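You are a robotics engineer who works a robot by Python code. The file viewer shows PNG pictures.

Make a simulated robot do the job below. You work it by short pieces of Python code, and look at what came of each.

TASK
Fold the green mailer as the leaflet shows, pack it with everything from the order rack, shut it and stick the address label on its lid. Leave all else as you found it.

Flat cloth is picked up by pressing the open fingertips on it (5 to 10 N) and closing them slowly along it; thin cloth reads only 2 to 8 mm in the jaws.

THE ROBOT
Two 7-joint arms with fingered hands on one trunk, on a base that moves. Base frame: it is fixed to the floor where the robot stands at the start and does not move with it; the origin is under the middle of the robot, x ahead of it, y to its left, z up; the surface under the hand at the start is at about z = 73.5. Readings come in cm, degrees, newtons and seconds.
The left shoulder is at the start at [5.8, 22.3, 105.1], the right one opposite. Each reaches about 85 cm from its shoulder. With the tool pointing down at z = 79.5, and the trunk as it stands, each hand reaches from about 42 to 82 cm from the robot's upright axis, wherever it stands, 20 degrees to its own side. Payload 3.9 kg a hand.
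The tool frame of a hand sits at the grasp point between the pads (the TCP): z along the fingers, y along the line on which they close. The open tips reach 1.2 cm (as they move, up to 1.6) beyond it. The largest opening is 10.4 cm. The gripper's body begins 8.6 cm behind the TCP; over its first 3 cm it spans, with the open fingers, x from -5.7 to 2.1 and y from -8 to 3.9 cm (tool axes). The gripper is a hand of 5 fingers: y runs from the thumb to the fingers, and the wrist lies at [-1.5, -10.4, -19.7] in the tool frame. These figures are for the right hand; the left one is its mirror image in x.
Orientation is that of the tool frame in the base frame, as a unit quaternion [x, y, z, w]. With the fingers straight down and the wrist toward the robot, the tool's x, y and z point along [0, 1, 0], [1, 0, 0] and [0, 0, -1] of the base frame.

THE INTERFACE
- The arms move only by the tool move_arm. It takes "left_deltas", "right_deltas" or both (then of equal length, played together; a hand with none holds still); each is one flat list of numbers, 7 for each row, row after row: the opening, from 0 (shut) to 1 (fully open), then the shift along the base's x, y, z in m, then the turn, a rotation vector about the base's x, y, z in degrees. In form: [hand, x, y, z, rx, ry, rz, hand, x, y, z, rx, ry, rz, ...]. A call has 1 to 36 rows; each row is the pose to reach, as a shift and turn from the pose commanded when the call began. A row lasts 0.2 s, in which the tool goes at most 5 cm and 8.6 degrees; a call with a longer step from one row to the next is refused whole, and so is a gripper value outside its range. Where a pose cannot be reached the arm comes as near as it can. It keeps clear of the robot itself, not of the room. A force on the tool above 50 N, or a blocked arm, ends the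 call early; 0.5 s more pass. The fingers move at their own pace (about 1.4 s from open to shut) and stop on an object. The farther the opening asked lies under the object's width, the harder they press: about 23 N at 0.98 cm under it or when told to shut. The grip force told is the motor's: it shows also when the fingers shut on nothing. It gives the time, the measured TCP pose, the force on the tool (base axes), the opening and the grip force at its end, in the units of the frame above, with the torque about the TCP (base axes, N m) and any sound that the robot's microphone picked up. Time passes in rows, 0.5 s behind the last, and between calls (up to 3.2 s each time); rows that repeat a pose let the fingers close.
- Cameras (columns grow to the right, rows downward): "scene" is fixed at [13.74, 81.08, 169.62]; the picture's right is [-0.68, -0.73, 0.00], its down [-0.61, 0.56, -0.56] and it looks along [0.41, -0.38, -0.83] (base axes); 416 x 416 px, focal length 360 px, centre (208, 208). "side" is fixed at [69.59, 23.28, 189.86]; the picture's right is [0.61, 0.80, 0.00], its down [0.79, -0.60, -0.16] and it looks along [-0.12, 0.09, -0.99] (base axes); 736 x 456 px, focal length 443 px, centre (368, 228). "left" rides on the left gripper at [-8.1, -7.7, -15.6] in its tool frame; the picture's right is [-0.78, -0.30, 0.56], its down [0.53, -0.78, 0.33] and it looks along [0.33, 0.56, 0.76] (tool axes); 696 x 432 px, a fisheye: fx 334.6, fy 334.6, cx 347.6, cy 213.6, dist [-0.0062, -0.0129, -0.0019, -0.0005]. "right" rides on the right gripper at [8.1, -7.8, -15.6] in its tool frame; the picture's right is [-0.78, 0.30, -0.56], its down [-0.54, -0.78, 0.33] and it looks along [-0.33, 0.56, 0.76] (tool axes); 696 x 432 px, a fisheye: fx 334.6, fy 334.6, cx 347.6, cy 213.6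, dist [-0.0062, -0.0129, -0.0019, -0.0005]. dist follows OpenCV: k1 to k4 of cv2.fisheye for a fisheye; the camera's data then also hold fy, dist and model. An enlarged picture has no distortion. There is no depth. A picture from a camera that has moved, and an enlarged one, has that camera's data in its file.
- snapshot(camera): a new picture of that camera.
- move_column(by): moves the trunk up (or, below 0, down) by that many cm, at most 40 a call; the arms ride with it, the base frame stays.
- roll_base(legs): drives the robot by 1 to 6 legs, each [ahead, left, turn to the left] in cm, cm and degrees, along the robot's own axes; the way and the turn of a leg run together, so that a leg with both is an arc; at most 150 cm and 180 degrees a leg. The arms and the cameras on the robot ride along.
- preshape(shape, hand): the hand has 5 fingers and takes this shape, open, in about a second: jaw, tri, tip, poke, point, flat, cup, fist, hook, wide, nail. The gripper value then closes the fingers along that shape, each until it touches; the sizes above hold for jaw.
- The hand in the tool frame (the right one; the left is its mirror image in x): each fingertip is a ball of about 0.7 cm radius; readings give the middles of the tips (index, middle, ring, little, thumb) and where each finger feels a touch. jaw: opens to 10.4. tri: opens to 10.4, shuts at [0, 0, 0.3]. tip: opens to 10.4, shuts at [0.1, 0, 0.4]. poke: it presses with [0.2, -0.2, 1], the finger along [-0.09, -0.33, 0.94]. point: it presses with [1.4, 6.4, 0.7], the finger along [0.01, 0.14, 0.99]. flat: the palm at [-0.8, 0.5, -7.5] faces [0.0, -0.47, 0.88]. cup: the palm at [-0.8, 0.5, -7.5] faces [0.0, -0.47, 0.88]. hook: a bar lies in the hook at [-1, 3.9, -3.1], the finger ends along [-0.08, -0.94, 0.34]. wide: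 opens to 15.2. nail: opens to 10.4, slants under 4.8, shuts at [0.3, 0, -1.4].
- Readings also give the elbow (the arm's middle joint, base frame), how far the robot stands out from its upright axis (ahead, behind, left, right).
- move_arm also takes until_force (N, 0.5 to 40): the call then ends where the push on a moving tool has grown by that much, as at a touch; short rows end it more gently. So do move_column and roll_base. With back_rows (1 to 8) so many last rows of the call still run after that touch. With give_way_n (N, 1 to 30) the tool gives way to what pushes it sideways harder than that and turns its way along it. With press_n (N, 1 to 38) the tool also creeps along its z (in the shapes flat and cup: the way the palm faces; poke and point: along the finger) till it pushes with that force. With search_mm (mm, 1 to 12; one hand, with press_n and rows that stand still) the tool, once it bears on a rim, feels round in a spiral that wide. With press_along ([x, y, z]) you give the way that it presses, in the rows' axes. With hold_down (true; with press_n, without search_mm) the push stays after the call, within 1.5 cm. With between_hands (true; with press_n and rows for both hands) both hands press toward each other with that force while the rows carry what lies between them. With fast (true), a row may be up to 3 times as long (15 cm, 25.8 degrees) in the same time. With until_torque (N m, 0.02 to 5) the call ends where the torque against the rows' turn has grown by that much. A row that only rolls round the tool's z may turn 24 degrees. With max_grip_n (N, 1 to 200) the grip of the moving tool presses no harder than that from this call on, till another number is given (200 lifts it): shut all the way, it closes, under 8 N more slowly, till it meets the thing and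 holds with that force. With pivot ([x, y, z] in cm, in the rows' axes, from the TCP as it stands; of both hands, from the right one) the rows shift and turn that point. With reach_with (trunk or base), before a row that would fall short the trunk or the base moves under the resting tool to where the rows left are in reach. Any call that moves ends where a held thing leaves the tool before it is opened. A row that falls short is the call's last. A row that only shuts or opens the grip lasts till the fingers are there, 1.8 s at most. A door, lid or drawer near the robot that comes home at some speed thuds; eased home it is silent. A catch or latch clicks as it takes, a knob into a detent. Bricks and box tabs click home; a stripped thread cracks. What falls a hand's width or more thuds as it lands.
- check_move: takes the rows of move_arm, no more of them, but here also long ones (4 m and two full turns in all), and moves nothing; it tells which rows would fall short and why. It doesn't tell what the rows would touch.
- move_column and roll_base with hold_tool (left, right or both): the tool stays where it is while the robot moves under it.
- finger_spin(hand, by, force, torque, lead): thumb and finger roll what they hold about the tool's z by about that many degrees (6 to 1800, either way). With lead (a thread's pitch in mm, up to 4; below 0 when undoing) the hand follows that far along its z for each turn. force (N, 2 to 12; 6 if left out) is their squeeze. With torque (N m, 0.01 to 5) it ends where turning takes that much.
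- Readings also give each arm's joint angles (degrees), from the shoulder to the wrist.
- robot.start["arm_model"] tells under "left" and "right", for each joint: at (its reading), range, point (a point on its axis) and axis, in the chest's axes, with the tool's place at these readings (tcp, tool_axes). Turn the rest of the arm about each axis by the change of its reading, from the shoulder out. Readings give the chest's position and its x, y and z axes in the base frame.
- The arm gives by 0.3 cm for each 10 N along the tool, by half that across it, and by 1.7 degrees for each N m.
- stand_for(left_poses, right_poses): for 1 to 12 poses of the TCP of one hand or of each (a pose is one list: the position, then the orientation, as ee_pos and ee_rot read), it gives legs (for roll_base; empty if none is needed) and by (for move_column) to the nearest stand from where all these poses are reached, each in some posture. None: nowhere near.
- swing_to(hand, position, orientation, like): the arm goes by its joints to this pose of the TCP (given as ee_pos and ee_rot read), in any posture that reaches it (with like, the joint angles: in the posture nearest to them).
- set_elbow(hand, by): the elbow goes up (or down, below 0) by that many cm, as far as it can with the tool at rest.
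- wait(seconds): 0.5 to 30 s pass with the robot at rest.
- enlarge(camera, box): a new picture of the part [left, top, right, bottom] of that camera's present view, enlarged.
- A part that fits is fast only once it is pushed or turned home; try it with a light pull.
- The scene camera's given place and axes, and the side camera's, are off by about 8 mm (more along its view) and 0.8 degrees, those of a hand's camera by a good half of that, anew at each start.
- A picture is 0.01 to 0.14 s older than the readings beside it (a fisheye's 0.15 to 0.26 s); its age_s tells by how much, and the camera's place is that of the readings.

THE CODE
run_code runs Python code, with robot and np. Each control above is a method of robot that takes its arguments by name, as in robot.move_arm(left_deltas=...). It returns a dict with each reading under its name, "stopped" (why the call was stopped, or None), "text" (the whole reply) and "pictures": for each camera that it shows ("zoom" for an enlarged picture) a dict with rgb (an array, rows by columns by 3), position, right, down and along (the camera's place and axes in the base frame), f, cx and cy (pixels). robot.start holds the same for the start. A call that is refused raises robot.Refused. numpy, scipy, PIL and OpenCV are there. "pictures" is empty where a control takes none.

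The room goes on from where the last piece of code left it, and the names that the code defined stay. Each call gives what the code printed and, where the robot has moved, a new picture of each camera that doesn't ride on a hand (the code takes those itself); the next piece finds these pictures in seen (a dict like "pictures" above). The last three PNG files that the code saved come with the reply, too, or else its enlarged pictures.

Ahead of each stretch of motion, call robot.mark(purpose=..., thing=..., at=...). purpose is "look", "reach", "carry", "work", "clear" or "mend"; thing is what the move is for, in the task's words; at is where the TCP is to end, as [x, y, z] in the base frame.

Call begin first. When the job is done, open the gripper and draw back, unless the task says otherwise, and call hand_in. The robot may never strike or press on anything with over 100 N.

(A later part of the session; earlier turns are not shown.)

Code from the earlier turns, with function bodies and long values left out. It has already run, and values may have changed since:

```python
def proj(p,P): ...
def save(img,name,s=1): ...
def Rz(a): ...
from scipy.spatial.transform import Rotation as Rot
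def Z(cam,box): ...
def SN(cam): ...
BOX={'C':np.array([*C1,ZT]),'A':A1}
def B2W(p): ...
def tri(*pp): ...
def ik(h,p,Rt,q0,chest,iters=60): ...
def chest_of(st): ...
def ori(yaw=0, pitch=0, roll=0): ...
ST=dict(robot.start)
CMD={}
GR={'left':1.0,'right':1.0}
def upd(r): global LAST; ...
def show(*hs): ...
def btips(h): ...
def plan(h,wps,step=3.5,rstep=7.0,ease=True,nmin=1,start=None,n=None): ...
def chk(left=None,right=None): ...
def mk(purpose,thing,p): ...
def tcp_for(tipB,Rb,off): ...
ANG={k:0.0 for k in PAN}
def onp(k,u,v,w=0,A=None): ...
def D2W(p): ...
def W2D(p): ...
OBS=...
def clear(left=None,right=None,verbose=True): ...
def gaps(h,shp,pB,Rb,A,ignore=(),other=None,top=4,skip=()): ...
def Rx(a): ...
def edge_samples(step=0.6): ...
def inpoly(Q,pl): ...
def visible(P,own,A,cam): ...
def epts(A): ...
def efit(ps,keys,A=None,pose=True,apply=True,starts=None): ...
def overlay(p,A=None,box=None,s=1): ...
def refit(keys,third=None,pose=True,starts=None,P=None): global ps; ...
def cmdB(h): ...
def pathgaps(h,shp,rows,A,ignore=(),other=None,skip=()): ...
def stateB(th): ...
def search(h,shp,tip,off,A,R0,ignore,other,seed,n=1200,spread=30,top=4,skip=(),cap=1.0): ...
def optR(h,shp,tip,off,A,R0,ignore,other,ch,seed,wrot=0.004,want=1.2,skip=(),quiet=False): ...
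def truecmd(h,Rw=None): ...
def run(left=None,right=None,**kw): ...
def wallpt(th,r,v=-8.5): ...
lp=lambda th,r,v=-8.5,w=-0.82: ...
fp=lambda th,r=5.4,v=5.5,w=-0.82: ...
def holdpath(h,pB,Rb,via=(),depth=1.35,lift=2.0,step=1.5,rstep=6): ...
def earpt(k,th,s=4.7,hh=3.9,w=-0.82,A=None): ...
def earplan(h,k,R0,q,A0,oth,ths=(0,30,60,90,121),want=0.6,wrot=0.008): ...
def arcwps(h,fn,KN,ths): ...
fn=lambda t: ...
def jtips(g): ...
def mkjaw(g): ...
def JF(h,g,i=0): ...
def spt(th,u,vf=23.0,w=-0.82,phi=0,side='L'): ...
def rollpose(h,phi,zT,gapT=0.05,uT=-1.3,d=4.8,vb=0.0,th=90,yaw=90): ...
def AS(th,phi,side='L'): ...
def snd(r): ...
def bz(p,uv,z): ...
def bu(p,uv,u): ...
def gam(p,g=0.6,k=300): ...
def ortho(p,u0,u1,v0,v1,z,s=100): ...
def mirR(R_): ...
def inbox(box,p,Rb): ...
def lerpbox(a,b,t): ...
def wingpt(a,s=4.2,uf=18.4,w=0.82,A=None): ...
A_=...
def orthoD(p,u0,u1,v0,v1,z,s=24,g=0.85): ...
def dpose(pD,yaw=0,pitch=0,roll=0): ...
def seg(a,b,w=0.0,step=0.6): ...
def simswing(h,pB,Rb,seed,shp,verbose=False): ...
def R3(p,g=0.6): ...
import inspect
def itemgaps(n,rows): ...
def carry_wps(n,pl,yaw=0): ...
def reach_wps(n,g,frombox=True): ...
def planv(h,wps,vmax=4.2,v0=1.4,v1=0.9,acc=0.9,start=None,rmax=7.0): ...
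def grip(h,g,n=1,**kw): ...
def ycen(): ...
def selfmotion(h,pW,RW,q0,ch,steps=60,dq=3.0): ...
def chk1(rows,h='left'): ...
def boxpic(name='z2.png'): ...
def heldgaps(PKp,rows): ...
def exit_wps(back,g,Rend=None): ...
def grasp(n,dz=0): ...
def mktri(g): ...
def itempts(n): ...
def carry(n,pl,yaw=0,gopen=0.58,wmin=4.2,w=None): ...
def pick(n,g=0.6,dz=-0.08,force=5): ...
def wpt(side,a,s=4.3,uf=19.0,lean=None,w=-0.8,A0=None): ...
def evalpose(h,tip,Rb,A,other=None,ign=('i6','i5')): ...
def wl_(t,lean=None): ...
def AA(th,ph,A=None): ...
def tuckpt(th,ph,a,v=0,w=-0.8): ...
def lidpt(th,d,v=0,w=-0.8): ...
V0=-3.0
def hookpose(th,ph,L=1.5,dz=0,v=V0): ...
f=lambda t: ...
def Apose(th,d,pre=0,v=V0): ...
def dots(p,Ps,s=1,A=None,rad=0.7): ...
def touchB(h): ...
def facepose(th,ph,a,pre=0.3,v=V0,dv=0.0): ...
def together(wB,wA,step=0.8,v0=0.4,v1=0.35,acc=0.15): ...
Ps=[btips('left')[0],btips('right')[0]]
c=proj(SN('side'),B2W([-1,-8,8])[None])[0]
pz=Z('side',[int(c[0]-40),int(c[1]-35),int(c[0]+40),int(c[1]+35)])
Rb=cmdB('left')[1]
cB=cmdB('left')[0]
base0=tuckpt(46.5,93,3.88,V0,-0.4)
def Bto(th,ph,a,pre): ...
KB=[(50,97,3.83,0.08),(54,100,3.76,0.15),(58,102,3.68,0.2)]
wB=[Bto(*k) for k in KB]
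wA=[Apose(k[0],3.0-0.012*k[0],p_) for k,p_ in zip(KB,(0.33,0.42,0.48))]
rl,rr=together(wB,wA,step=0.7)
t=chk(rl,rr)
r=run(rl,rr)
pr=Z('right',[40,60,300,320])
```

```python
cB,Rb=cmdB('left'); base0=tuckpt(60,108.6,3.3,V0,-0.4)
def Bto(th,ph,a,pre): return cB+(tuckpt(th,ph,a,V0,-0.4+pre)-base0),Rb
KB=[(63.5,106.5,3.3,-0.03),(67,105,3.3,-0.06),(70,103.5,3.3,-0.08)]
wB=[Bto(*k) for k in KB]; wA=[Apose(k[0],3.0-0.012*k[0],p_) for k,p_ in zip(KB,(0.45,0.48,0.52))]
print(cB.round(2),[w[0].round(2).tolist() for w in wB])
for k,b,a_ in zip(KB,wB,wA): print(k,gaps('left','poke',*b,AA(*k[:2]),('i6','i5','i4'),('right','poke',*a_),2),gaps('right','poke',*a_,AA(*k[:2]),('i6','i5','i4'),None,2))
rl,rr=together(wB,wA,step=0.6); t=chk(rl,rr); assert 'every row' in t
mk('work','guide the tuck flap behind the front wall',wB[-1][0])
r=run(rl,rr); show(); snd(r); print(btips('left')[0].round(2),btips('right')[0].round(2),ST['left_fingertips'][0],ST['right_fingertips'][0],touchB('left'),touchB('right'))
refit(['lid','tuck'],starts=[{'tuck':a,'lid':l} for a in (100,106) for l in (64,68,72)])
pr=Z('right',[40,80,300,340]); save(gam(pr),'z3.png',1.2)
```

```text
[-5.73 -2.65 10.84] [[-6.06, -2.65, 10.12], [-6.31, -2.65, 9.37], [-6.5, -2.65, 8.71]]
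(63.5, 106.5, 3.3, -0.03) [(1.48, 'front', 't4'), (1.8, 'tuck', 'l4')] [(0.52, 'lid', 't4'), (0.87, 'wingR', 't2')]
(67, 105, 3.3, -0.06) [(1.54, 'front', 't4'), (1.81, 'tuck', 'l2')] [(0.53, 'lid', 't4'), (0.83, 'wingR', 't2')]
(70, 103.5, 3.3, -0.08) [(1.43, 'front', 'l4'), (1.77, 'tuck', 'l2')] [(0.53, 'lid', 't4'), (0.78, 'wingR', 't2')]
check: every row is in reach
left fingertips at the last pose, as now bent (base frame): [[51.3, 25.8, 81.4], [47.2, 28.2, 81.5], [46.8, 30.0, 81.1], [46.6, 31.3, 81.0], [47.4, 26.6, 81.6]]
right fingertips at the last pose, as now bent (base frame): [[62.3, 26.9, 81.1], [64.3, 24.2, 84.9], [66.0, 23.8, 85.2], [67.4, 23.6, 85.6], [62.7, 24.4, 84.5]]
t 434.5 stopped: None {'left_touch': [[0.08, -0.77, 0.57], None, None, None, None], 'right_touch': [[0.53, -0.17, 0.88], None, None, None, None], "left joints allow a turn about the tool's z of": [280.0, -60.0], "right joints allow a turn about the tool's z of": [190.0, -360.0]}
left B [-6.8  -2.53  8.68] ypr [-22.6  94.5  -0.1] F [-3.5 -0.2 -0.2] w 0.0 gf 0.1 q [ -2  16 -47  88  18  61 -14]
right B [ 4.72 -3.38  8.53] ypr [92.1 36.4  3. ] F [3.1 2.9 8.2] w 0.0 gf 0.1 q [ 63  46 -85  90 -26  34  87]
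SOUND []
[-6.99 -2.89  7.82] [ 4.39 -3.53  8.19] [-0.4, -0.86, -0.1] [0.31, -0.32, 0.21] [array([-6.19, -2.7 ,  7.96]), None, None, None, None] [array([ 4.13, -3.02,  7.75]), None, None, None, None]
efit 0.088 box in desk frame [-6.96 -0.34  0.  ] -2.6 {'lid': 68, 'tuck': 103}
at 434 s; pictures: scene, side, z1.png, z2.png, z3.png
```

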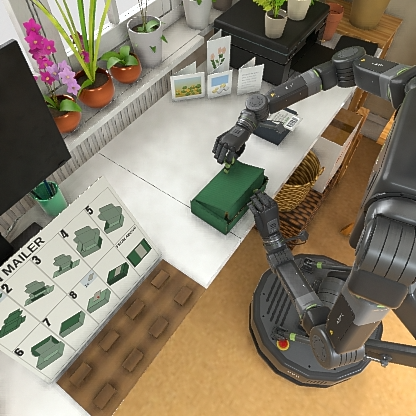

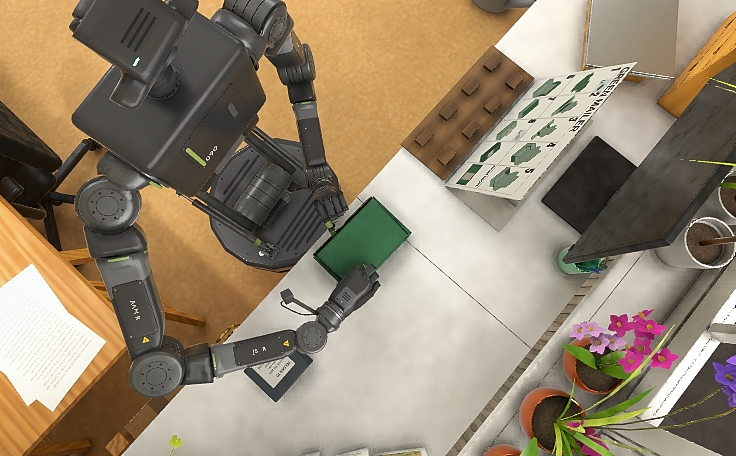

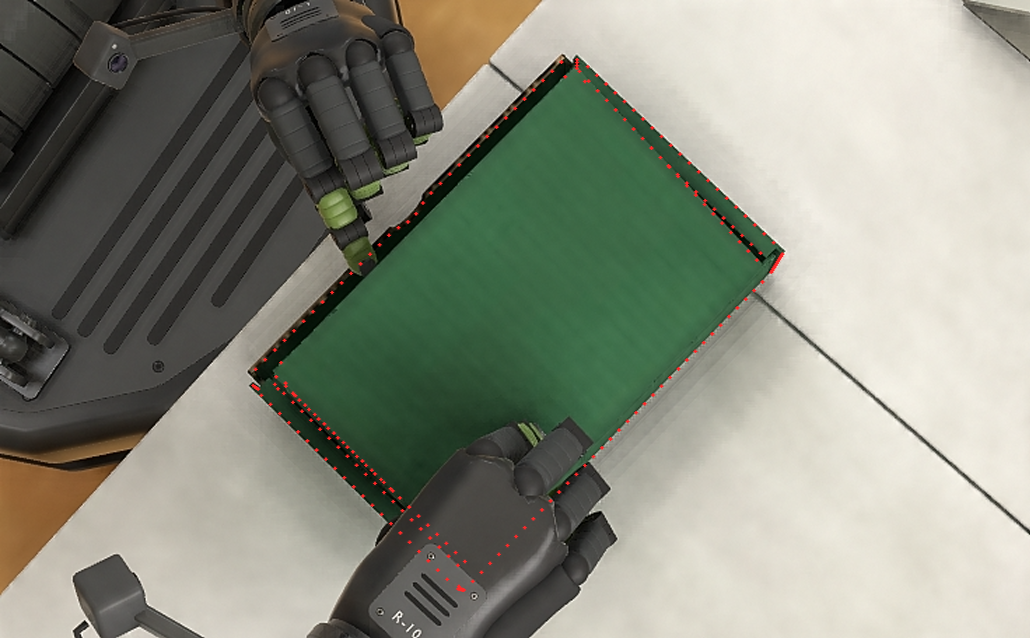

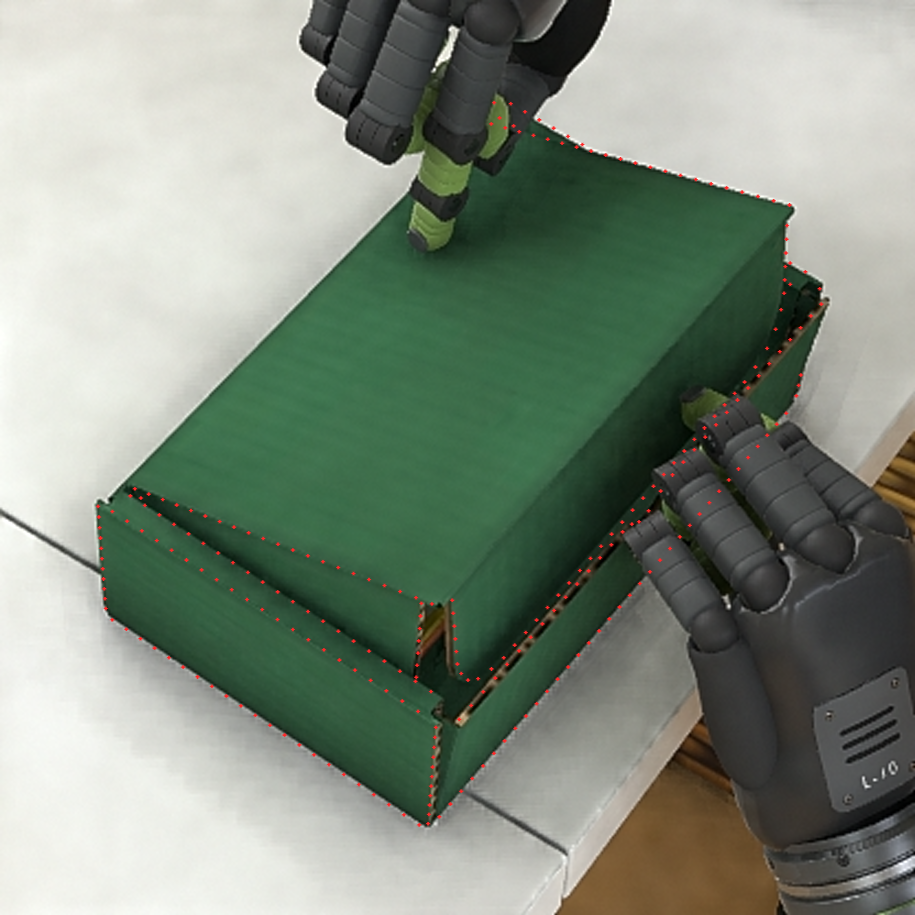

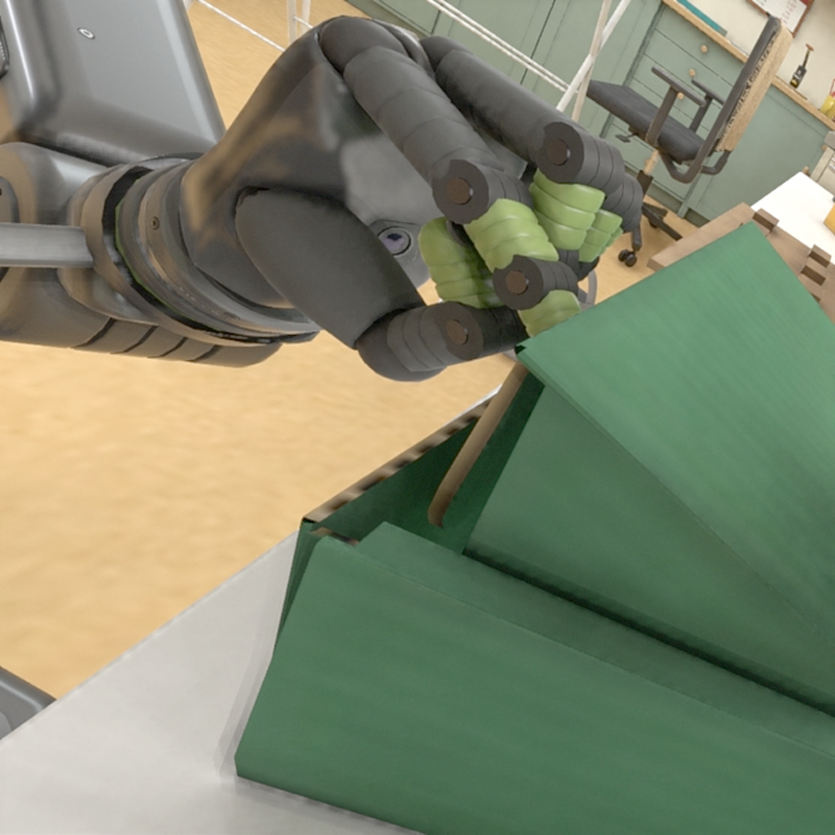

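```python
PL=np.array([-0.28,0.0,0.25]); cB,Rb=cmdB('left'); RP=ori(-28,45,0)
wl=[(cB+[-1.3,0,0.3],Rb),(cB+[-2.2,0.5,2.6],ori(-23,84,0)),(tcp_for([-7.2,-1.3,12.9],ori(-26,62,0),PL),ori(-26,62,0)),(tcp_for([-4.8,-0.6,12.3],RP,PL),RP)]
rl=planv('left',wl,vmax=2.0,v0=0.5,acc=0.45,rmax=7.0)
rr=plan('right',[Apose(74,2.15,0.6),Apose(79,2.05,0.68)],n=6)
print(len(rl),pathgaps('left','poke',rl[1:],AA(70.5,100),other=('right','poke',*Apose(79,2.05,0.68))),gaps('right','poke',*Apose(79,2.05,0.68),AA(76,96),('i6','i5','i4'),None,3))
t=chk(rl,rr); assert 'every row' in t
mk('reach','mailer lid, to press it shut',wl[-1][0])
r=run(rl,rr); show(); snd(r); print(btips('left')[0].round(2),btips('right')[0].round(2),ST['left_fingertips'][0],ST['right_fingertips'][0])
refit(['lid','tuck','front'],starts=[{'tuck':a,'lid':l,'front':85} for a in (92,100) for l in (66,72,78)])
```

```text
11 [(0.58, 'tuck', 'i6', 0), (0.8, 'lid', 'i6', 9), (1.77, 'front', 'i6', 0), (3.5, 'desk', 't2', 0), (5.86, 'floor', 't2', 0)] [(0.47, 'lid', 't4'), (0.74, 'wingR', 't2'), (1.21, 'innerR', 't2')]
check: every row is in reach
left fingertips at the last pose, as now bent (base frame): [[52.0, 28.6, 85.5], [49.7, 30.8, 89.1], [49.5, 32.6, 89.4], [49.4, 33.9, 89.8], [49.6, 29.2, 88.7]]
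right fingertips at the last pose, as now bent (base frame): [[62.3, 26.9, 80.6], [64.1, 24.3, 84.5], [65.8, 23.9, 85.0], [67.1, 23.7, 85.4], [62.5, 24.4, 84.1]]
t 438.0 stopped: None {'right_touch': [[0.61, -0.47, 0.83], None, None, None, None], "left joints allow a turn about the tool's z of": [310.0, -10.0], "right joints allow a turn about the tool's z of": [190.0, -270.0]}
left B [-4.95 -0.2  12.6 ] ypr [-27.9  45.    0.1] F [ 0.3 -0.5 -0.5] w 0.0 gf 0.2 q [-10  11 -24 133  24 -35 -18]
right B [ 4.42 -3.29  7.86] ypr [91.4 34.7  1.6] F [0.  2.2 6.1] w 0.0 gf 0.0 q [ 64  46 -87  92 -28  31  88]
SOUND []
[-4.9  -0.44 12.33] [ 4.14 -3.8   7.51] [-0.19, -0.08, 0.3] [0.28, -0.62, 0.01]
efit 0.099 box in desk frame [-7.13 -0.43  0.  ] -3.2 {'lid': 84, 'tuck': 87, 'front': 84}
at 438 s; pictures: scene, side, z1.png, z2.png
```

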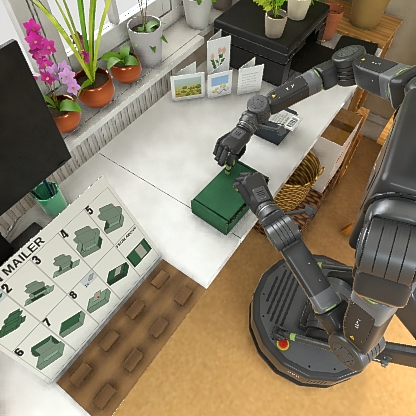

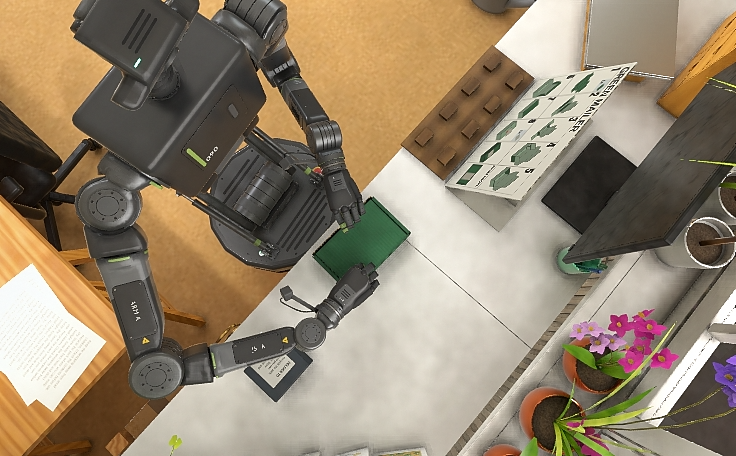

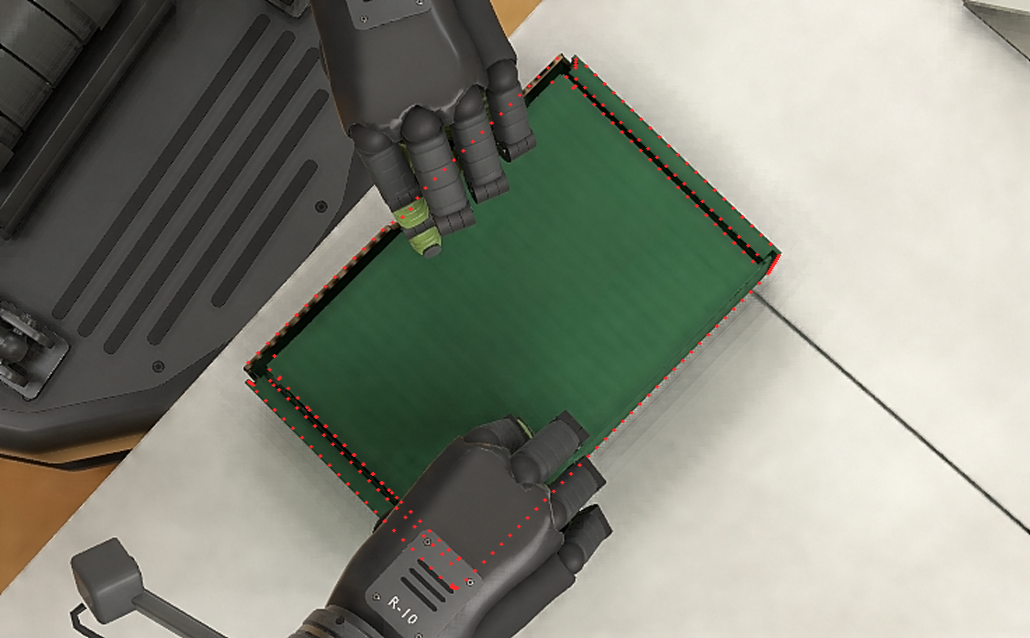

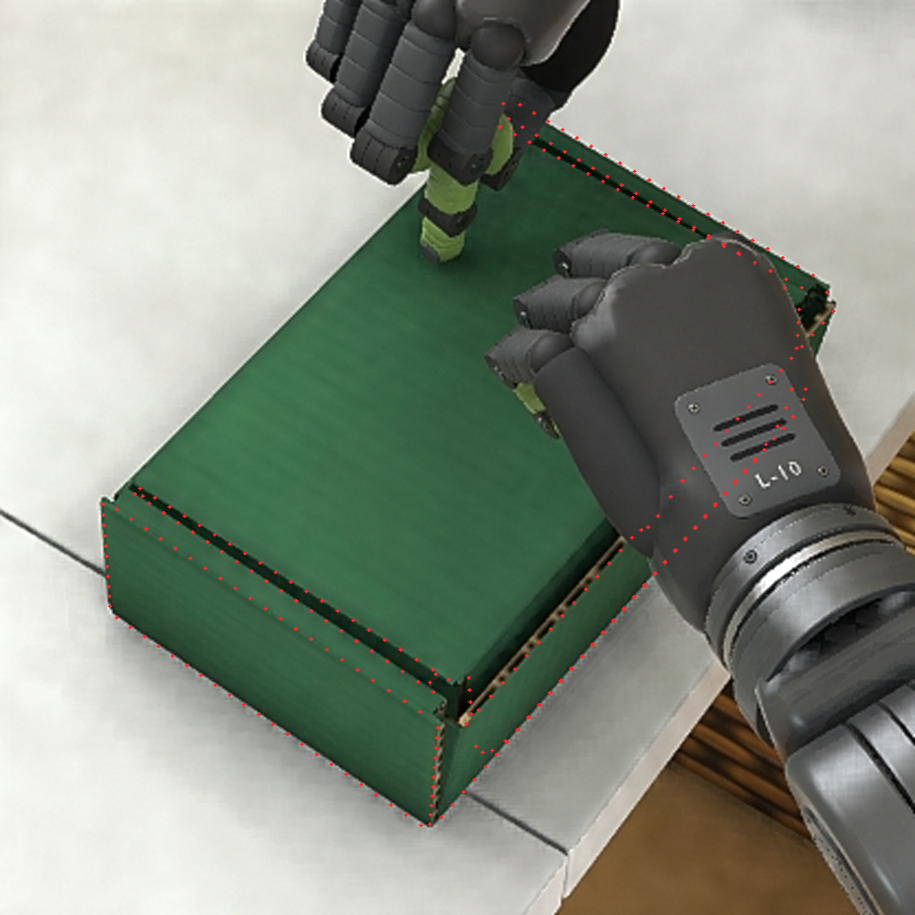

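```python
w=[(tcp_for([-4.7,-0.5,9.0],RP,PL),RP),(tcp_for([-4.6,-0.5,6.55],RP,PL),RP)]
rl=planv('left',w,vmax=1.8,v0=1.0,v1=0.25,acc=0.25); print(len(rl),gaps('left','poke',tcp_for([-4.6,-0.5,7.1],RP,PL),RP,AA(91,88),('i6','i5','i4'),('right','poke',*cmdB('right')),4))
mk('work','press the lid shut',w[-1][0])
r=run(rl); show(); snd(r); print(r.get('heard'),btips('left')[0].round(2),btips('right')[0].round(2),touchB('left'))
refit(['lid','front'],starts=[{'lid':l,'front':85} for l in (85,89)])
pr=Z('right',[40,100,340,400]); save(gam(pr),'z3.png',1.2)
```

```text
7 [(1.09, 'front', 't4'), (1.66, 'lid', 't4'), (1.66, 'tuck', 't4'), (5.3, 'wingL', 'l4')]
t 439.9 stopped: None {'left_touch': [[-0.22, -0.15, 0.68], None, None, None, None], 'right_touch': [[-0.04, -0.87, 0.62], None, None, None, None], "left joints allow a turn about the tool's z of": [300.0, -20.0]}
left B [-4.78 -0.03  7.04] ypr [-27.8  45.3   0.1] F [-3.   1.8  5.6] w 0.0 gf 0.1 q [-11  16 -27 124  27 -22 -20]
right B [ 4.69 -3.34  7.6 ] ypr [92.  34.5  1.5] F [ 0.2 -0.5  4.3] w 0.0 gf 0.0 q [ 64  46 -87  91 -29  31  88]
SOUND []
None [-4.65 -0.42  6.91] [ 4.3  -4.1   7.16] [array([-4.54, -0.4 ,  6.45]), None, None, None, None]
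efit 0.099 box in desk frame [-7.16 -0.42  0.  ] -3.3 {'lid': 89, 'front': 84}
at 440 s; pictures: scene, side, z1.png, z2.png, z3.png
```

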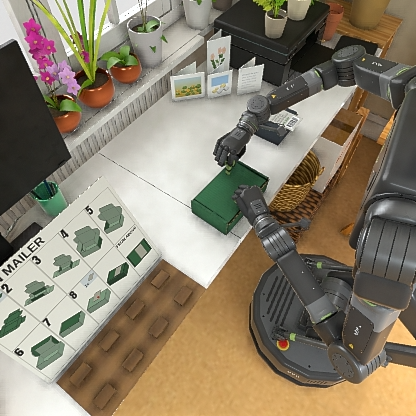

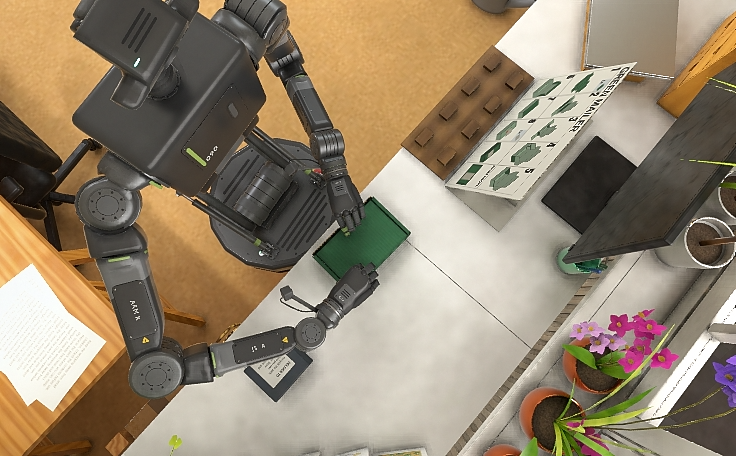

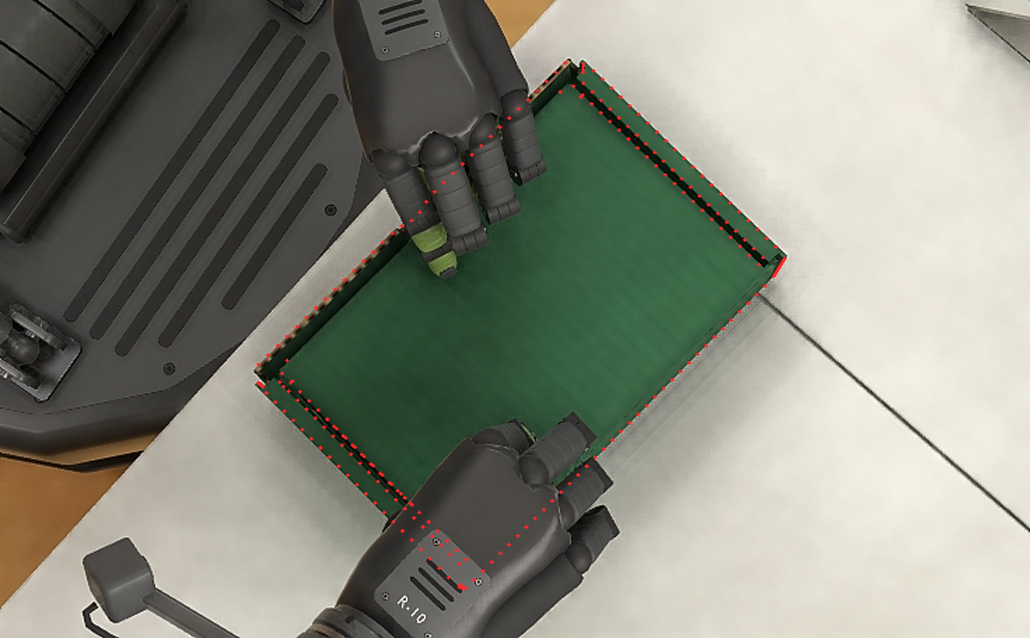

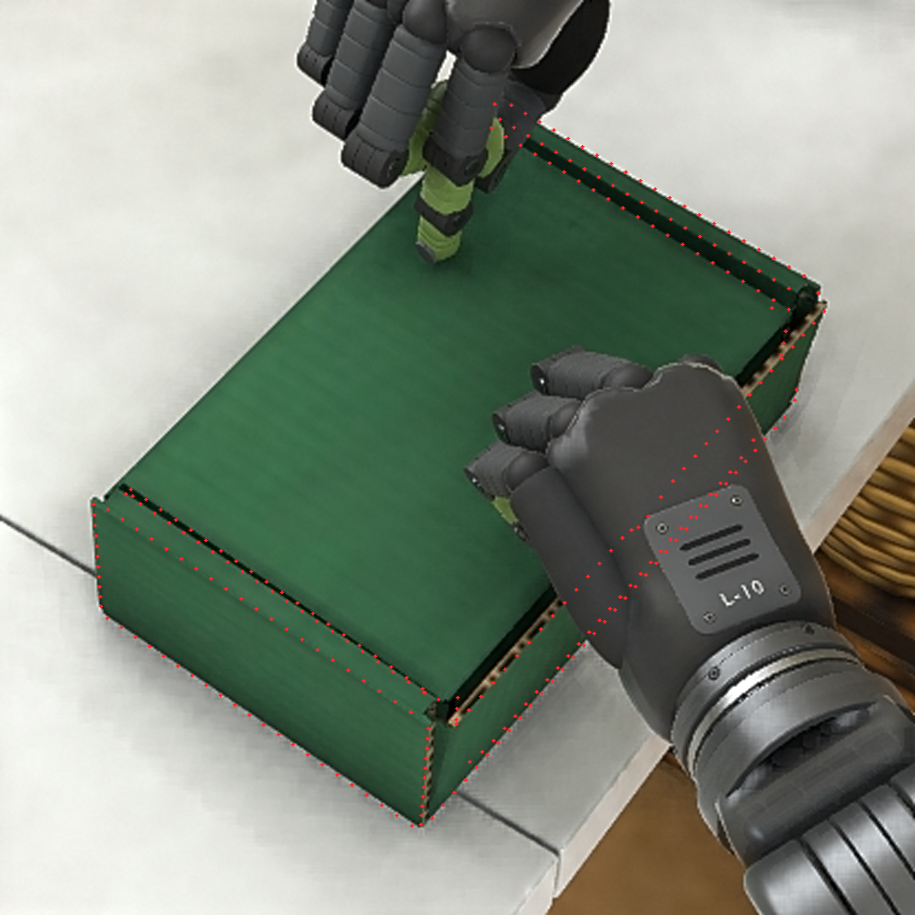

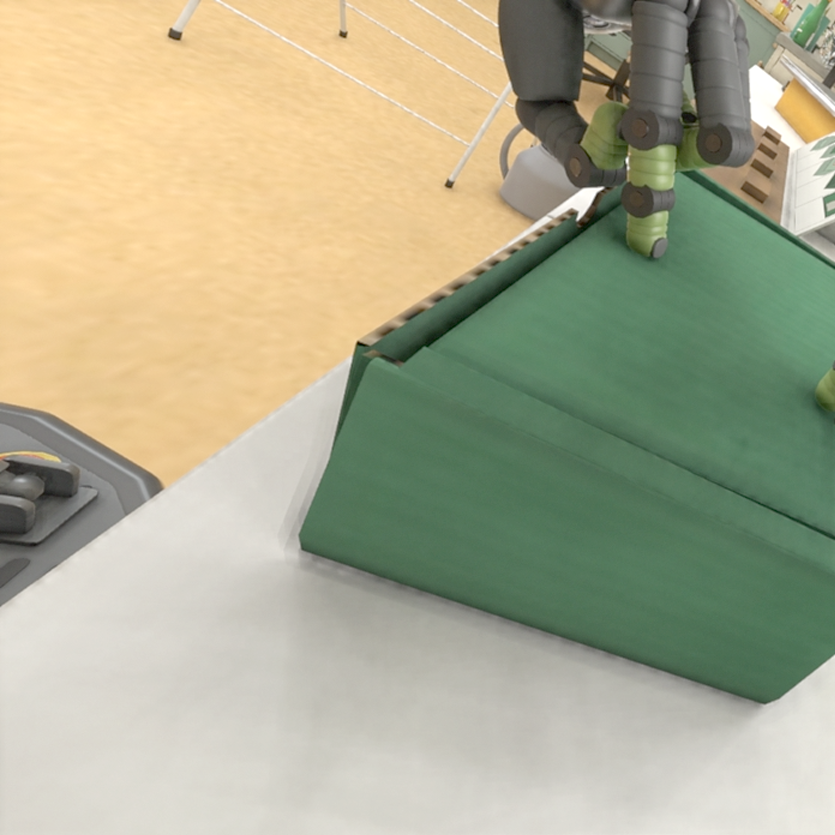

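```python
cA,RA=cmdB('right'); cB,Rb=cmdB('left')
hv=dpose((-17.5,-29.0,15.0),10,50,0)
wr=[(cA+[0,0,2.2],RA),(cA+[-2.5,-5,6.0],ori(78,38,0)),(np.array([-5.0,-20.0,15.5]),ori(45,44,0)),hv]
rr=planv('right',wr,vmax=3.8,v0=0.8)
wl=[(cB+[0,0,1.6],Rb),(cB+[-0.6,1.5,4.5],ori(-34,44,0)),(np.array([-2.0,10.5,13.5]),ori(-50,42,0))]
rl=[(*CMD['left'],GR['left'])]*2+planv('left',wl,vmax=2.5,v0=0.3,acc=0.25)
A_=AA(85,88); print(len(rl),len(rr),pathgaps('right','poke',rr[1:],A_)[:3],pathgaps('left','poke',rl[7:],A_)[:3]); clear(rl,rr); t=chk(rl,rr); assert 'every row' in t
mk('reach','address label on its dispenser',hv[0])
r=run(rl,rr); show(); snd(r)
refit(['lid','front'],starts=[{'lid':l,'front':85} for l in (70,80,85,89)])
```

```text
15 16 [(1.87, 'lid', 'i6', 0), (2.55, 'back', 'i6', 0), (3.47, 'wingR', 't2', 0)] [(2.62, 'lid', 'i6', 0), (2.83, 'tuck', 'i6', 0), (4.29, 'front', 'i6', 0)]
left end q [ 18.  52. -33. 116. 106. -26. -55.] elbow D [-46.  43.  20.] ikerr 0.0
right end q [-58.  12.  16. 142. -46.  -0.  67.] elbow D [-69. -39.  23.] ikerr 5.1
near: {} arms (13.8, 0, 6, 5)
check: right hand would fall short: row 11, 12, 13, 14, 15, 16 (row 11: joint 4 at its end (1 is at the shoulder); short by 1.9 cm and 6.0 degrees; the last pose is in reach with the trunk moved by 5.0 cm; with reach_with the robot looks for a place from which the rows are in reach)
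left fingertips at the last pose, as now bent (base frame): [[53.9, 39.4, 86.9], [52.0, 42.7, 90.3], [52.5, 44.4, 90.7], [52.9, 45.6, 91.1], [51.3, 41.3, 89.9]]
right fingertips at the last pose, as now bent (base frame): [[52.0, -0.2, 87.9], [49.4, -2.6, 91.2], [49.2, -4.4, 91.5], [49.2, -5.8, 91.8], [49.3, -1.0, 90.9]]
Traceback (most recent call last):
  File "code205", line 7, in <module>
    A_=AA(85,88); print(len(rl),len(rr),pathgaps('right','poke',rr[1:],A_)[:3],pathgaps('left','poke',rl[7:],A_)[:3]); clear(rl,rr); t=chk(rl,rr); assert 'every row' in t
                                                                                                                                                          ^^^^^^^^^^^^^^^^
AssertionError
at 440 s; pictures: scene, side
```

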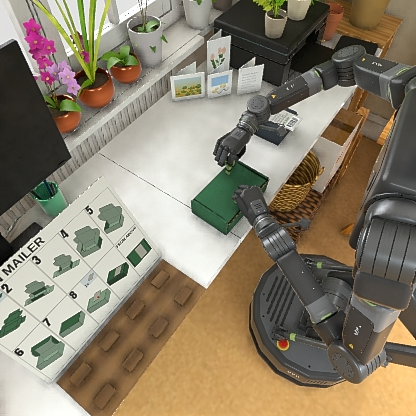

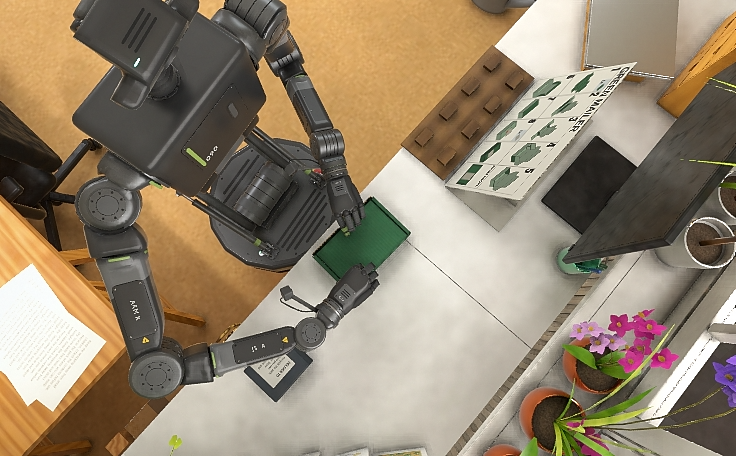

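```python
Lc=D2W(np.array([-6.5,-36.5,7.5]))
for i,(cam,hw) in enumerate((('side',42),('scene',30))):
    c=proj(SN(cam),Lc[None])[0]; pz=Z(cam,[int(c[0]-hw*1.3),int(c[1]-hw),int(c[0]+hw*1.3),int(c[1]+hw)]); save(pz['rgb'],'z%d.png'%(i+1),1.4 if i==0 else 2.2); globals()['pl_'+cam]=pz
pa=SN('left'); print(proj(pa,Lc[None])); save(pa['rgb'],'z3.png',1.4)
pd0=SN('side'); print('table corner',[W2D(B2W(bz(pd0,np.array(uv),0))).round() for uv in ((140,335),(80,280),(60,455))])
```

```text
[[561.4761775   61.67499654]]
table corner [array([-35., -56.,   0.]), array([-58., -57.,   0.]), array([-29., -90.,   0.])]
at 440 s; pictures: z1.png, z2.png, z3.png
```

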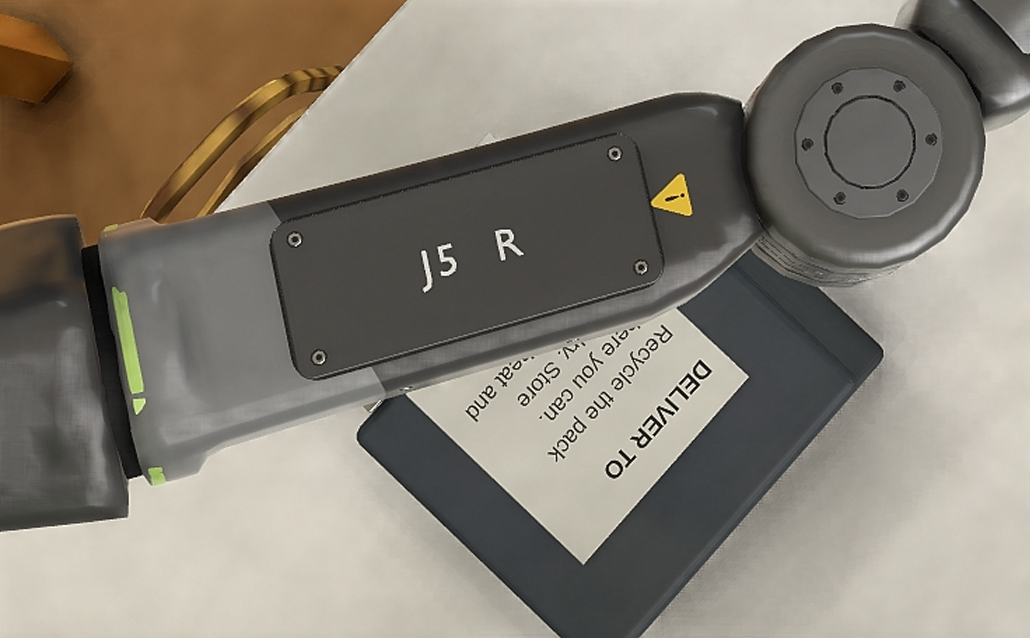

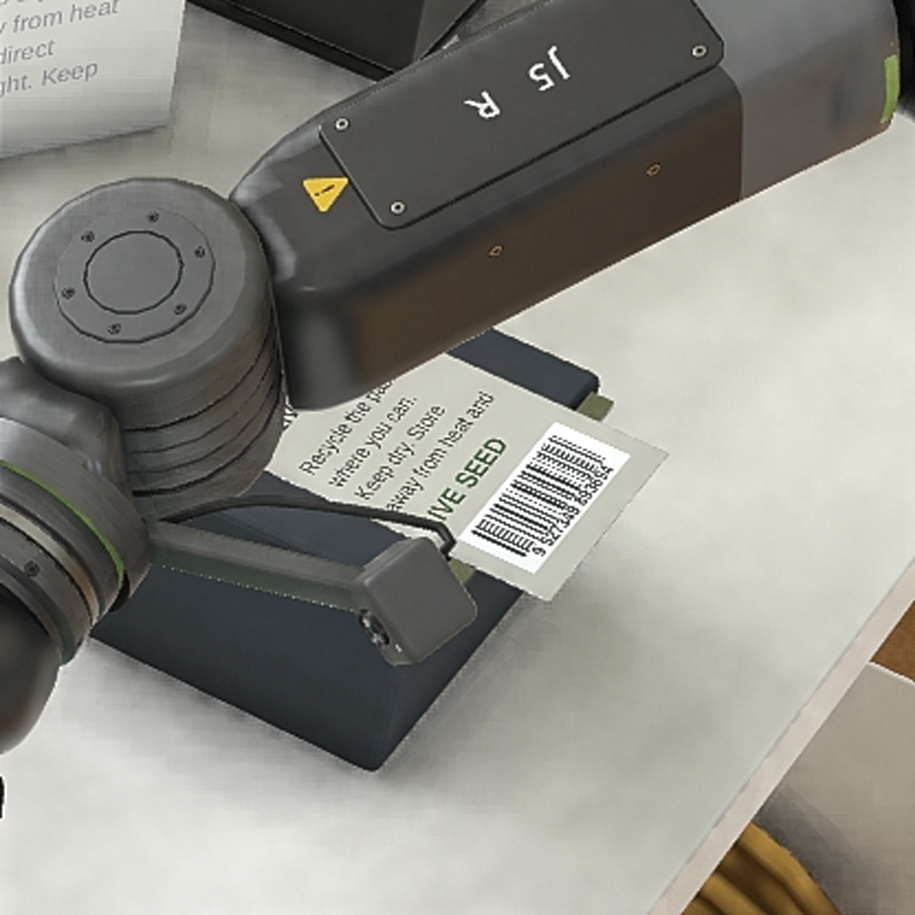

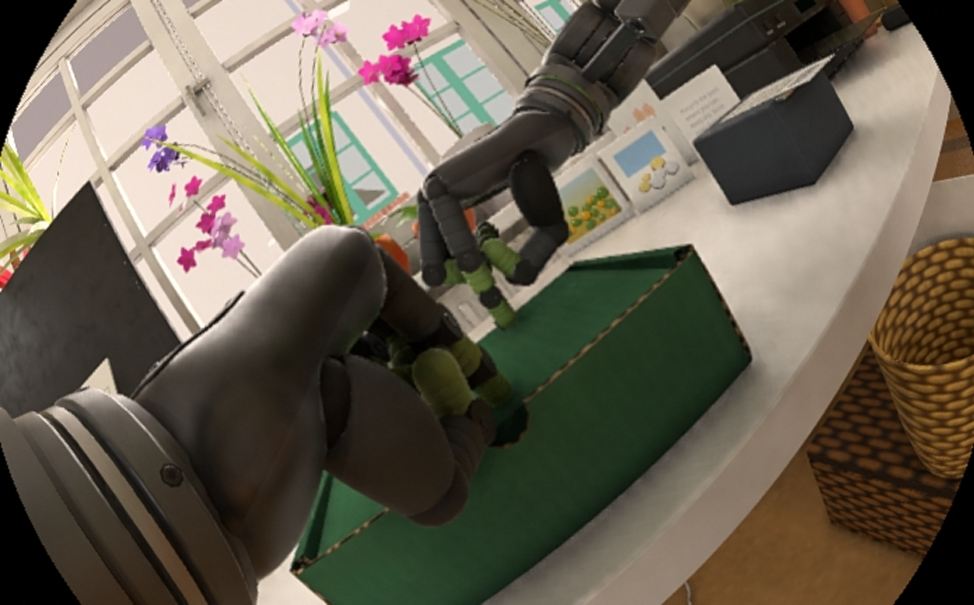

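```python
pz3=Z('left',[490,20,620,150]); save(gam(pz3),'z3.png',1.4)
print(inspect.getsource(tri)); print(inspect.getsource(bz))
X=tri([(pl_side,np.array([489,134])/1.4),(pl_scene,np.array([546,600])/2.2)]); print(X)
```

```text
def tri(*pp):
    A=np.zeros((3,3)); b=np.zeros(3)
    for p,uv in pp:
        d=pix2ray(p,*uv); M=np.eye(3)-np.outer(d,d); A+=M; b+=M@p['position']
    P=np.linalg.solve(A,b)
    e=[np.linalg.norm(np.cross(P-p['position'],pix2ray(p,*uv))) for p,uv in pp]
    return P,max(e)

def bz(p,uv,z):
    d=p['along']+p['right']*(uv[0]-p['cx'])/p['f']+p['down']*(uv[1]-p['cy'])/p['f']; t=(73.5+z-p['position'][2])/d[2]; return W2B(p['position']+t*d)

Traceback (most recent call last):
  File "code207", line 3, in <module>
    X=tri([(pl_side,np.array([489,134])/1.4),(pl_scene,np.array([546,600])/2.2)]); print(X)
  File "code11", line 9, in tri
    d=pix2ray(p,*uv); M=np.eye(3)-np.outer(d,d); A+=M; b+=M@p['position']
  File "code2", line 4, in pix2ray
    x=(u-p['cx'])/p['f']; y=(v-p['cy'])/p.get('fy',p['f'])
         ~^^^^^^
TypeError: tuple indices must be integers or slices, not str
at 440 s; pictures: z3.png
```

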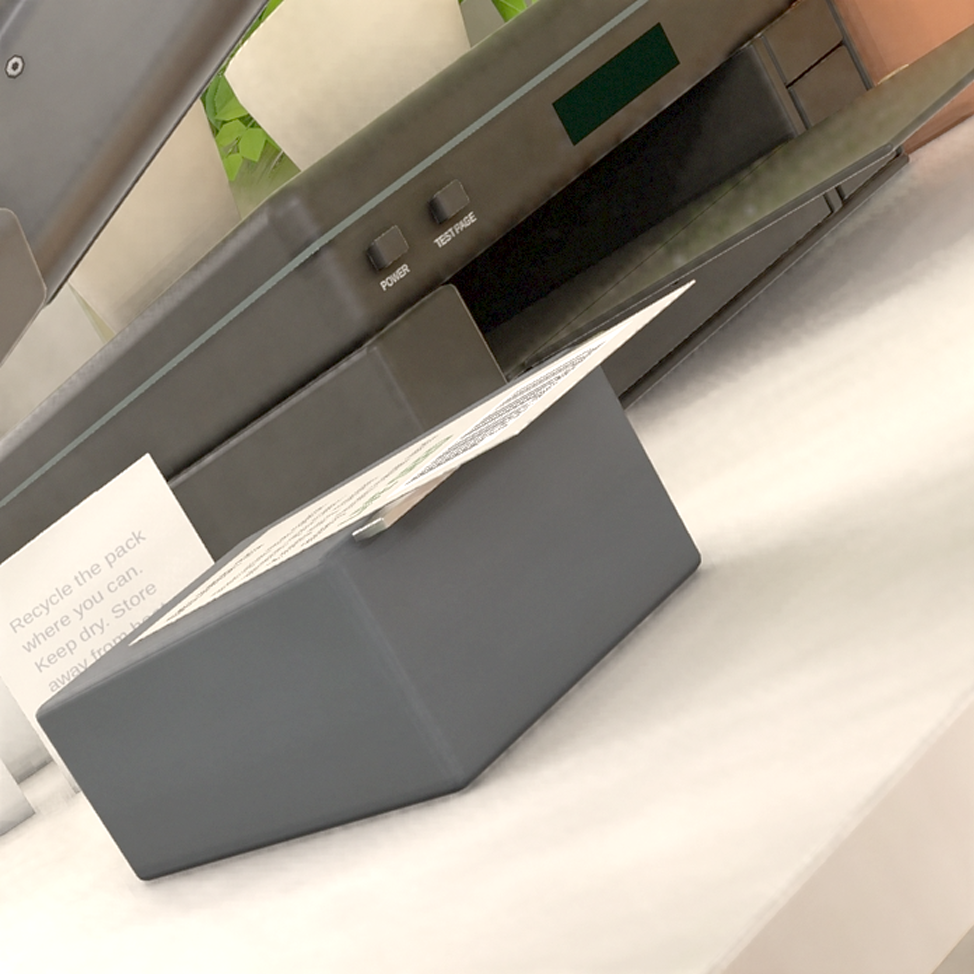

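```python
a=lambda x,y,s: np.array([x,y])/s
NL=tri((pl_side,a(489,134,1.4)),(pl_scene,a(546,600,2.2)),(pz3,a(518,434,1.4)))
NL2=tri((pl_side,a(489,134,1.4)),(pl_scene,a(546,600,2.2)))
NR=tri((pl_scene,a(668,454,2.2)),(pz3,a(695,281,1.4)))
FL=tri((pl_side,a(749,377,1.4)),(pz3,a(130,645,1.4)))
for k,x in (('NL',NL),('NL2',NL2),('NR',NR),('FL',FL)): print(k,W2D(x[0]).round(2),round(x[1],2))
for z in (6.5,7,7.5,8): print(z,[W2D(B2W(bz(p_,uv,z))).round(2).tolist() for p_,uv in ((pl_side,a(749,377,1.4)),(pl_side,a(584,565,1.4)),(pl_side,a(489,134,1.4)),(pl_scene,a(546,600,2.2)),(pl_scene,a(668,454,2.2)))])
print('dispenser bottom corners',[W2D(B2W(bz(p_,uv,0))).round(2).tolist() for p_,uv in ((pl_scene,a(374,771,2.2)),(pz3,a(462,791,1.4)),(pz3,a(702,563,1.4)),(pz3,a(143,880,1.4)))])
print('plate',W2D(tri((pl_scene,a(468,583,2.2)),(pz3,a(385,527,1.4)))[0]).round(2))
```

```text
NL [-11.23 -32.73   7.58] 0.12
NL2 [-11.23 -32.81   7.4 ] 0.09
NR [-11.38 -40.     7.7 ] 0.03
FL [  0.14 -32.75   7.68] 0.0
6.5 [[0.1, -33.0, 6.5], [0.12, -40.72, 6.5], [-11.43, -33.05, 6.5], [-10.87, -33.67, 6.5], [-10.96, -41.3, 6.5]]
7 [[0.12, -32.89, 7.0], [0.13, -40.58, 7.0], [-11.36, -32.94, 7.0], [-11.03, -33.16, 7.0], [-11.12, -40.75, 7.0]]
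7.5 [[0.13, -32.79, 7.5], [0.15, -40.44, 7.5], [-11.29, -32.84, 7.5], [-11.19, -32.65, 7.5], [-11.29, -40.2, 7.5]]
8 [[0.15, -32.68, 8.0], [0.17, -40.29, 8.0], [-11.22, -32.73, 8.0], [-11.35, -32.14, 8.0], [-11.45, -39.64, 8.0]]
dispenser bottom corners [[-7.91, -30.75, 0.0], [-7.48, -31.14, 0.0], [-7.5, -43.18, 0.0], [3.48, -31.39, 0.0]]
plate [ -8.82 -31.84   7.42]
at 440 s; pictures: none, as the robot has not moved
```

```python
OBS['disp']=([-7.8,-43.2,0],[3.4,-30.8,7.55]); OBS['plate']=([-8.9,-41.5,7.25],[-7.7,-31.7,7.55]); OBS['label']=([-11.3,-40.35,7.5],[0.15,-32.75,7.62]); OBS['table']=([-110,-130,-4],[-33,-56,1])
LZ=7.58
def lgrasp(yaw,du=0,dz=0,v=-36.55,pitch=90):
    p,R_=dpose((-10.15+du,v,LZ+dz),yaw,pitch,0); return p-R_@np.array([0,0,0.33]),R_
def Ry_(a): return Rot.from_euler('y',a,degrees=True).as_matrix()
def lplace(yaw,tilt,far=(5.55,0,6.85),v=0):
    Rt=Ry_(tilt); R_=Rt@ori(yaw,90,0); pin=np.array(far)+Rt@np.array([-10.3,v,0]); return pin-R_@np.array([0,0,0.33]),R_
A_=AA(90,88); ch=chest_of(ST); cA,RA=cmdB('right')
for yaw in (0,15,30):
    wr=[(cA+[0,0,2.2],RA),(cA+[-2.5,-4,5.0],ori(80,38,0)),dpose((-9,-20,13.5),58,50,0),dpose((-15.5,-29,11),20+yaw*0.7,74,0),lgrasp(yaw,-5.5,0.5),lgrasp(yaw)]
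    rr=planv('right',wr,vmax=4.5,rmax=8)
    print(yaw,len(rr),chk1(rr,'right')[:200],pathgaps('right',mktri(0.3),rr[2:],A_)[:4])
    for tilt in (16,22):
        pp=lplace(yaw,tilt); w2=[lgrasp(yaw,-1,2),dpose((-12,-25,12.5),yaw+10,85,0),(pp[0]+[-0.5,-3,2.5],pp[1]),pp]
        r2=planv('right',w2,vmax=4.5,rmax=8,start=rr[-1]); q=np.array(ST['right_joint angles'])
        for p_,R_,g in rr+r2: q,ep,er,pts=ik('right',p_,R_,q,ch,20)
        print('   place',tilt,pp[0].round(1),chk1(rr+r2,'right')[:220],gaps('right',mktri(0.0),*pp,A_,top=3),q.round(),W2D(pts[3]).round())
```

```text
0 19 every row is in reach [(1.46, 'label', 'i6', 16), (1.69, 'plate', 't6', 16), (1.71, 'disp', 't6', 16), (2.0, 'desk', 't2', 16)]
   place 16 [-4.7  0.   9.8] every row is in reach [(0.91, 'lid', 't4'), (0.91, 'tuck', 't4'), (1.21, 'front', 't4')] [-25. -20. -29.  96.  19.  48. -53.] [-58. -18.  12.]
   place 22 [-4.3  0.  10.8] every row is in reach [(2.17, 'lid', 't4'), (2.17, 'tuck', 't4'), (2.45, 'front', 't4')] [-26. -20. -32. 103.  30.  41. -64.] [-58. -18.  13.]
15 18 every row is in reach [(1.39, 'label', 'r4', 15), (1.69, 'plate', 't6', 15), (1.71, 'disp', 't6', 15), (2.0, 'desk', 't2', 15)]
   place 16 [-4.7 -0.1  9.8] every row is in reach [(0.88, 'lid', 't4'), (0.88, 'tuck', 't4'), (1.06, 'front', 't4')] [-27. -17. -23. 103.   1.  36. -25.] [-59. -20.  12.]
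   place 22 [-4.3 -0.1 10.8] every row is in reach [(2.15, 'lid', 't4'), (2.15, 'tuck', 't4'), (2.36, 'front', 't4')] [-30. -20. -24. 109.   0.  26. -25.] [-60. -18.  14.]
30 16 every row is in reach [(0.47, 'label', 'r4', 13), (0.75, 'desk', 'b2', 13), (1.67, 'plate', 'm6', 13), (1.7, 'disp', 't6', 13)]
   place 16 [-4.6 -0.2  9.8] every row is in reach [(0.79, 'lid', 't4'), (0.79, 'tuck', 't4'), (0.91, 'front', 't3')] [-23.  -5. -24. 105.  -0.  31.  -7.] [-56. -26.  10.]
   place 22 [-4.3 -0.2 10.8] every row is in reach [(2.07, 'lid', 't4'), (2.07, 'tuck', 't4'), (2.17, 'front', 't3')] [-25.  -7. -24. 112.  -0.  21.  -6.] [-57. -25.  11.]
at 440 s; pictures: scene, side
```

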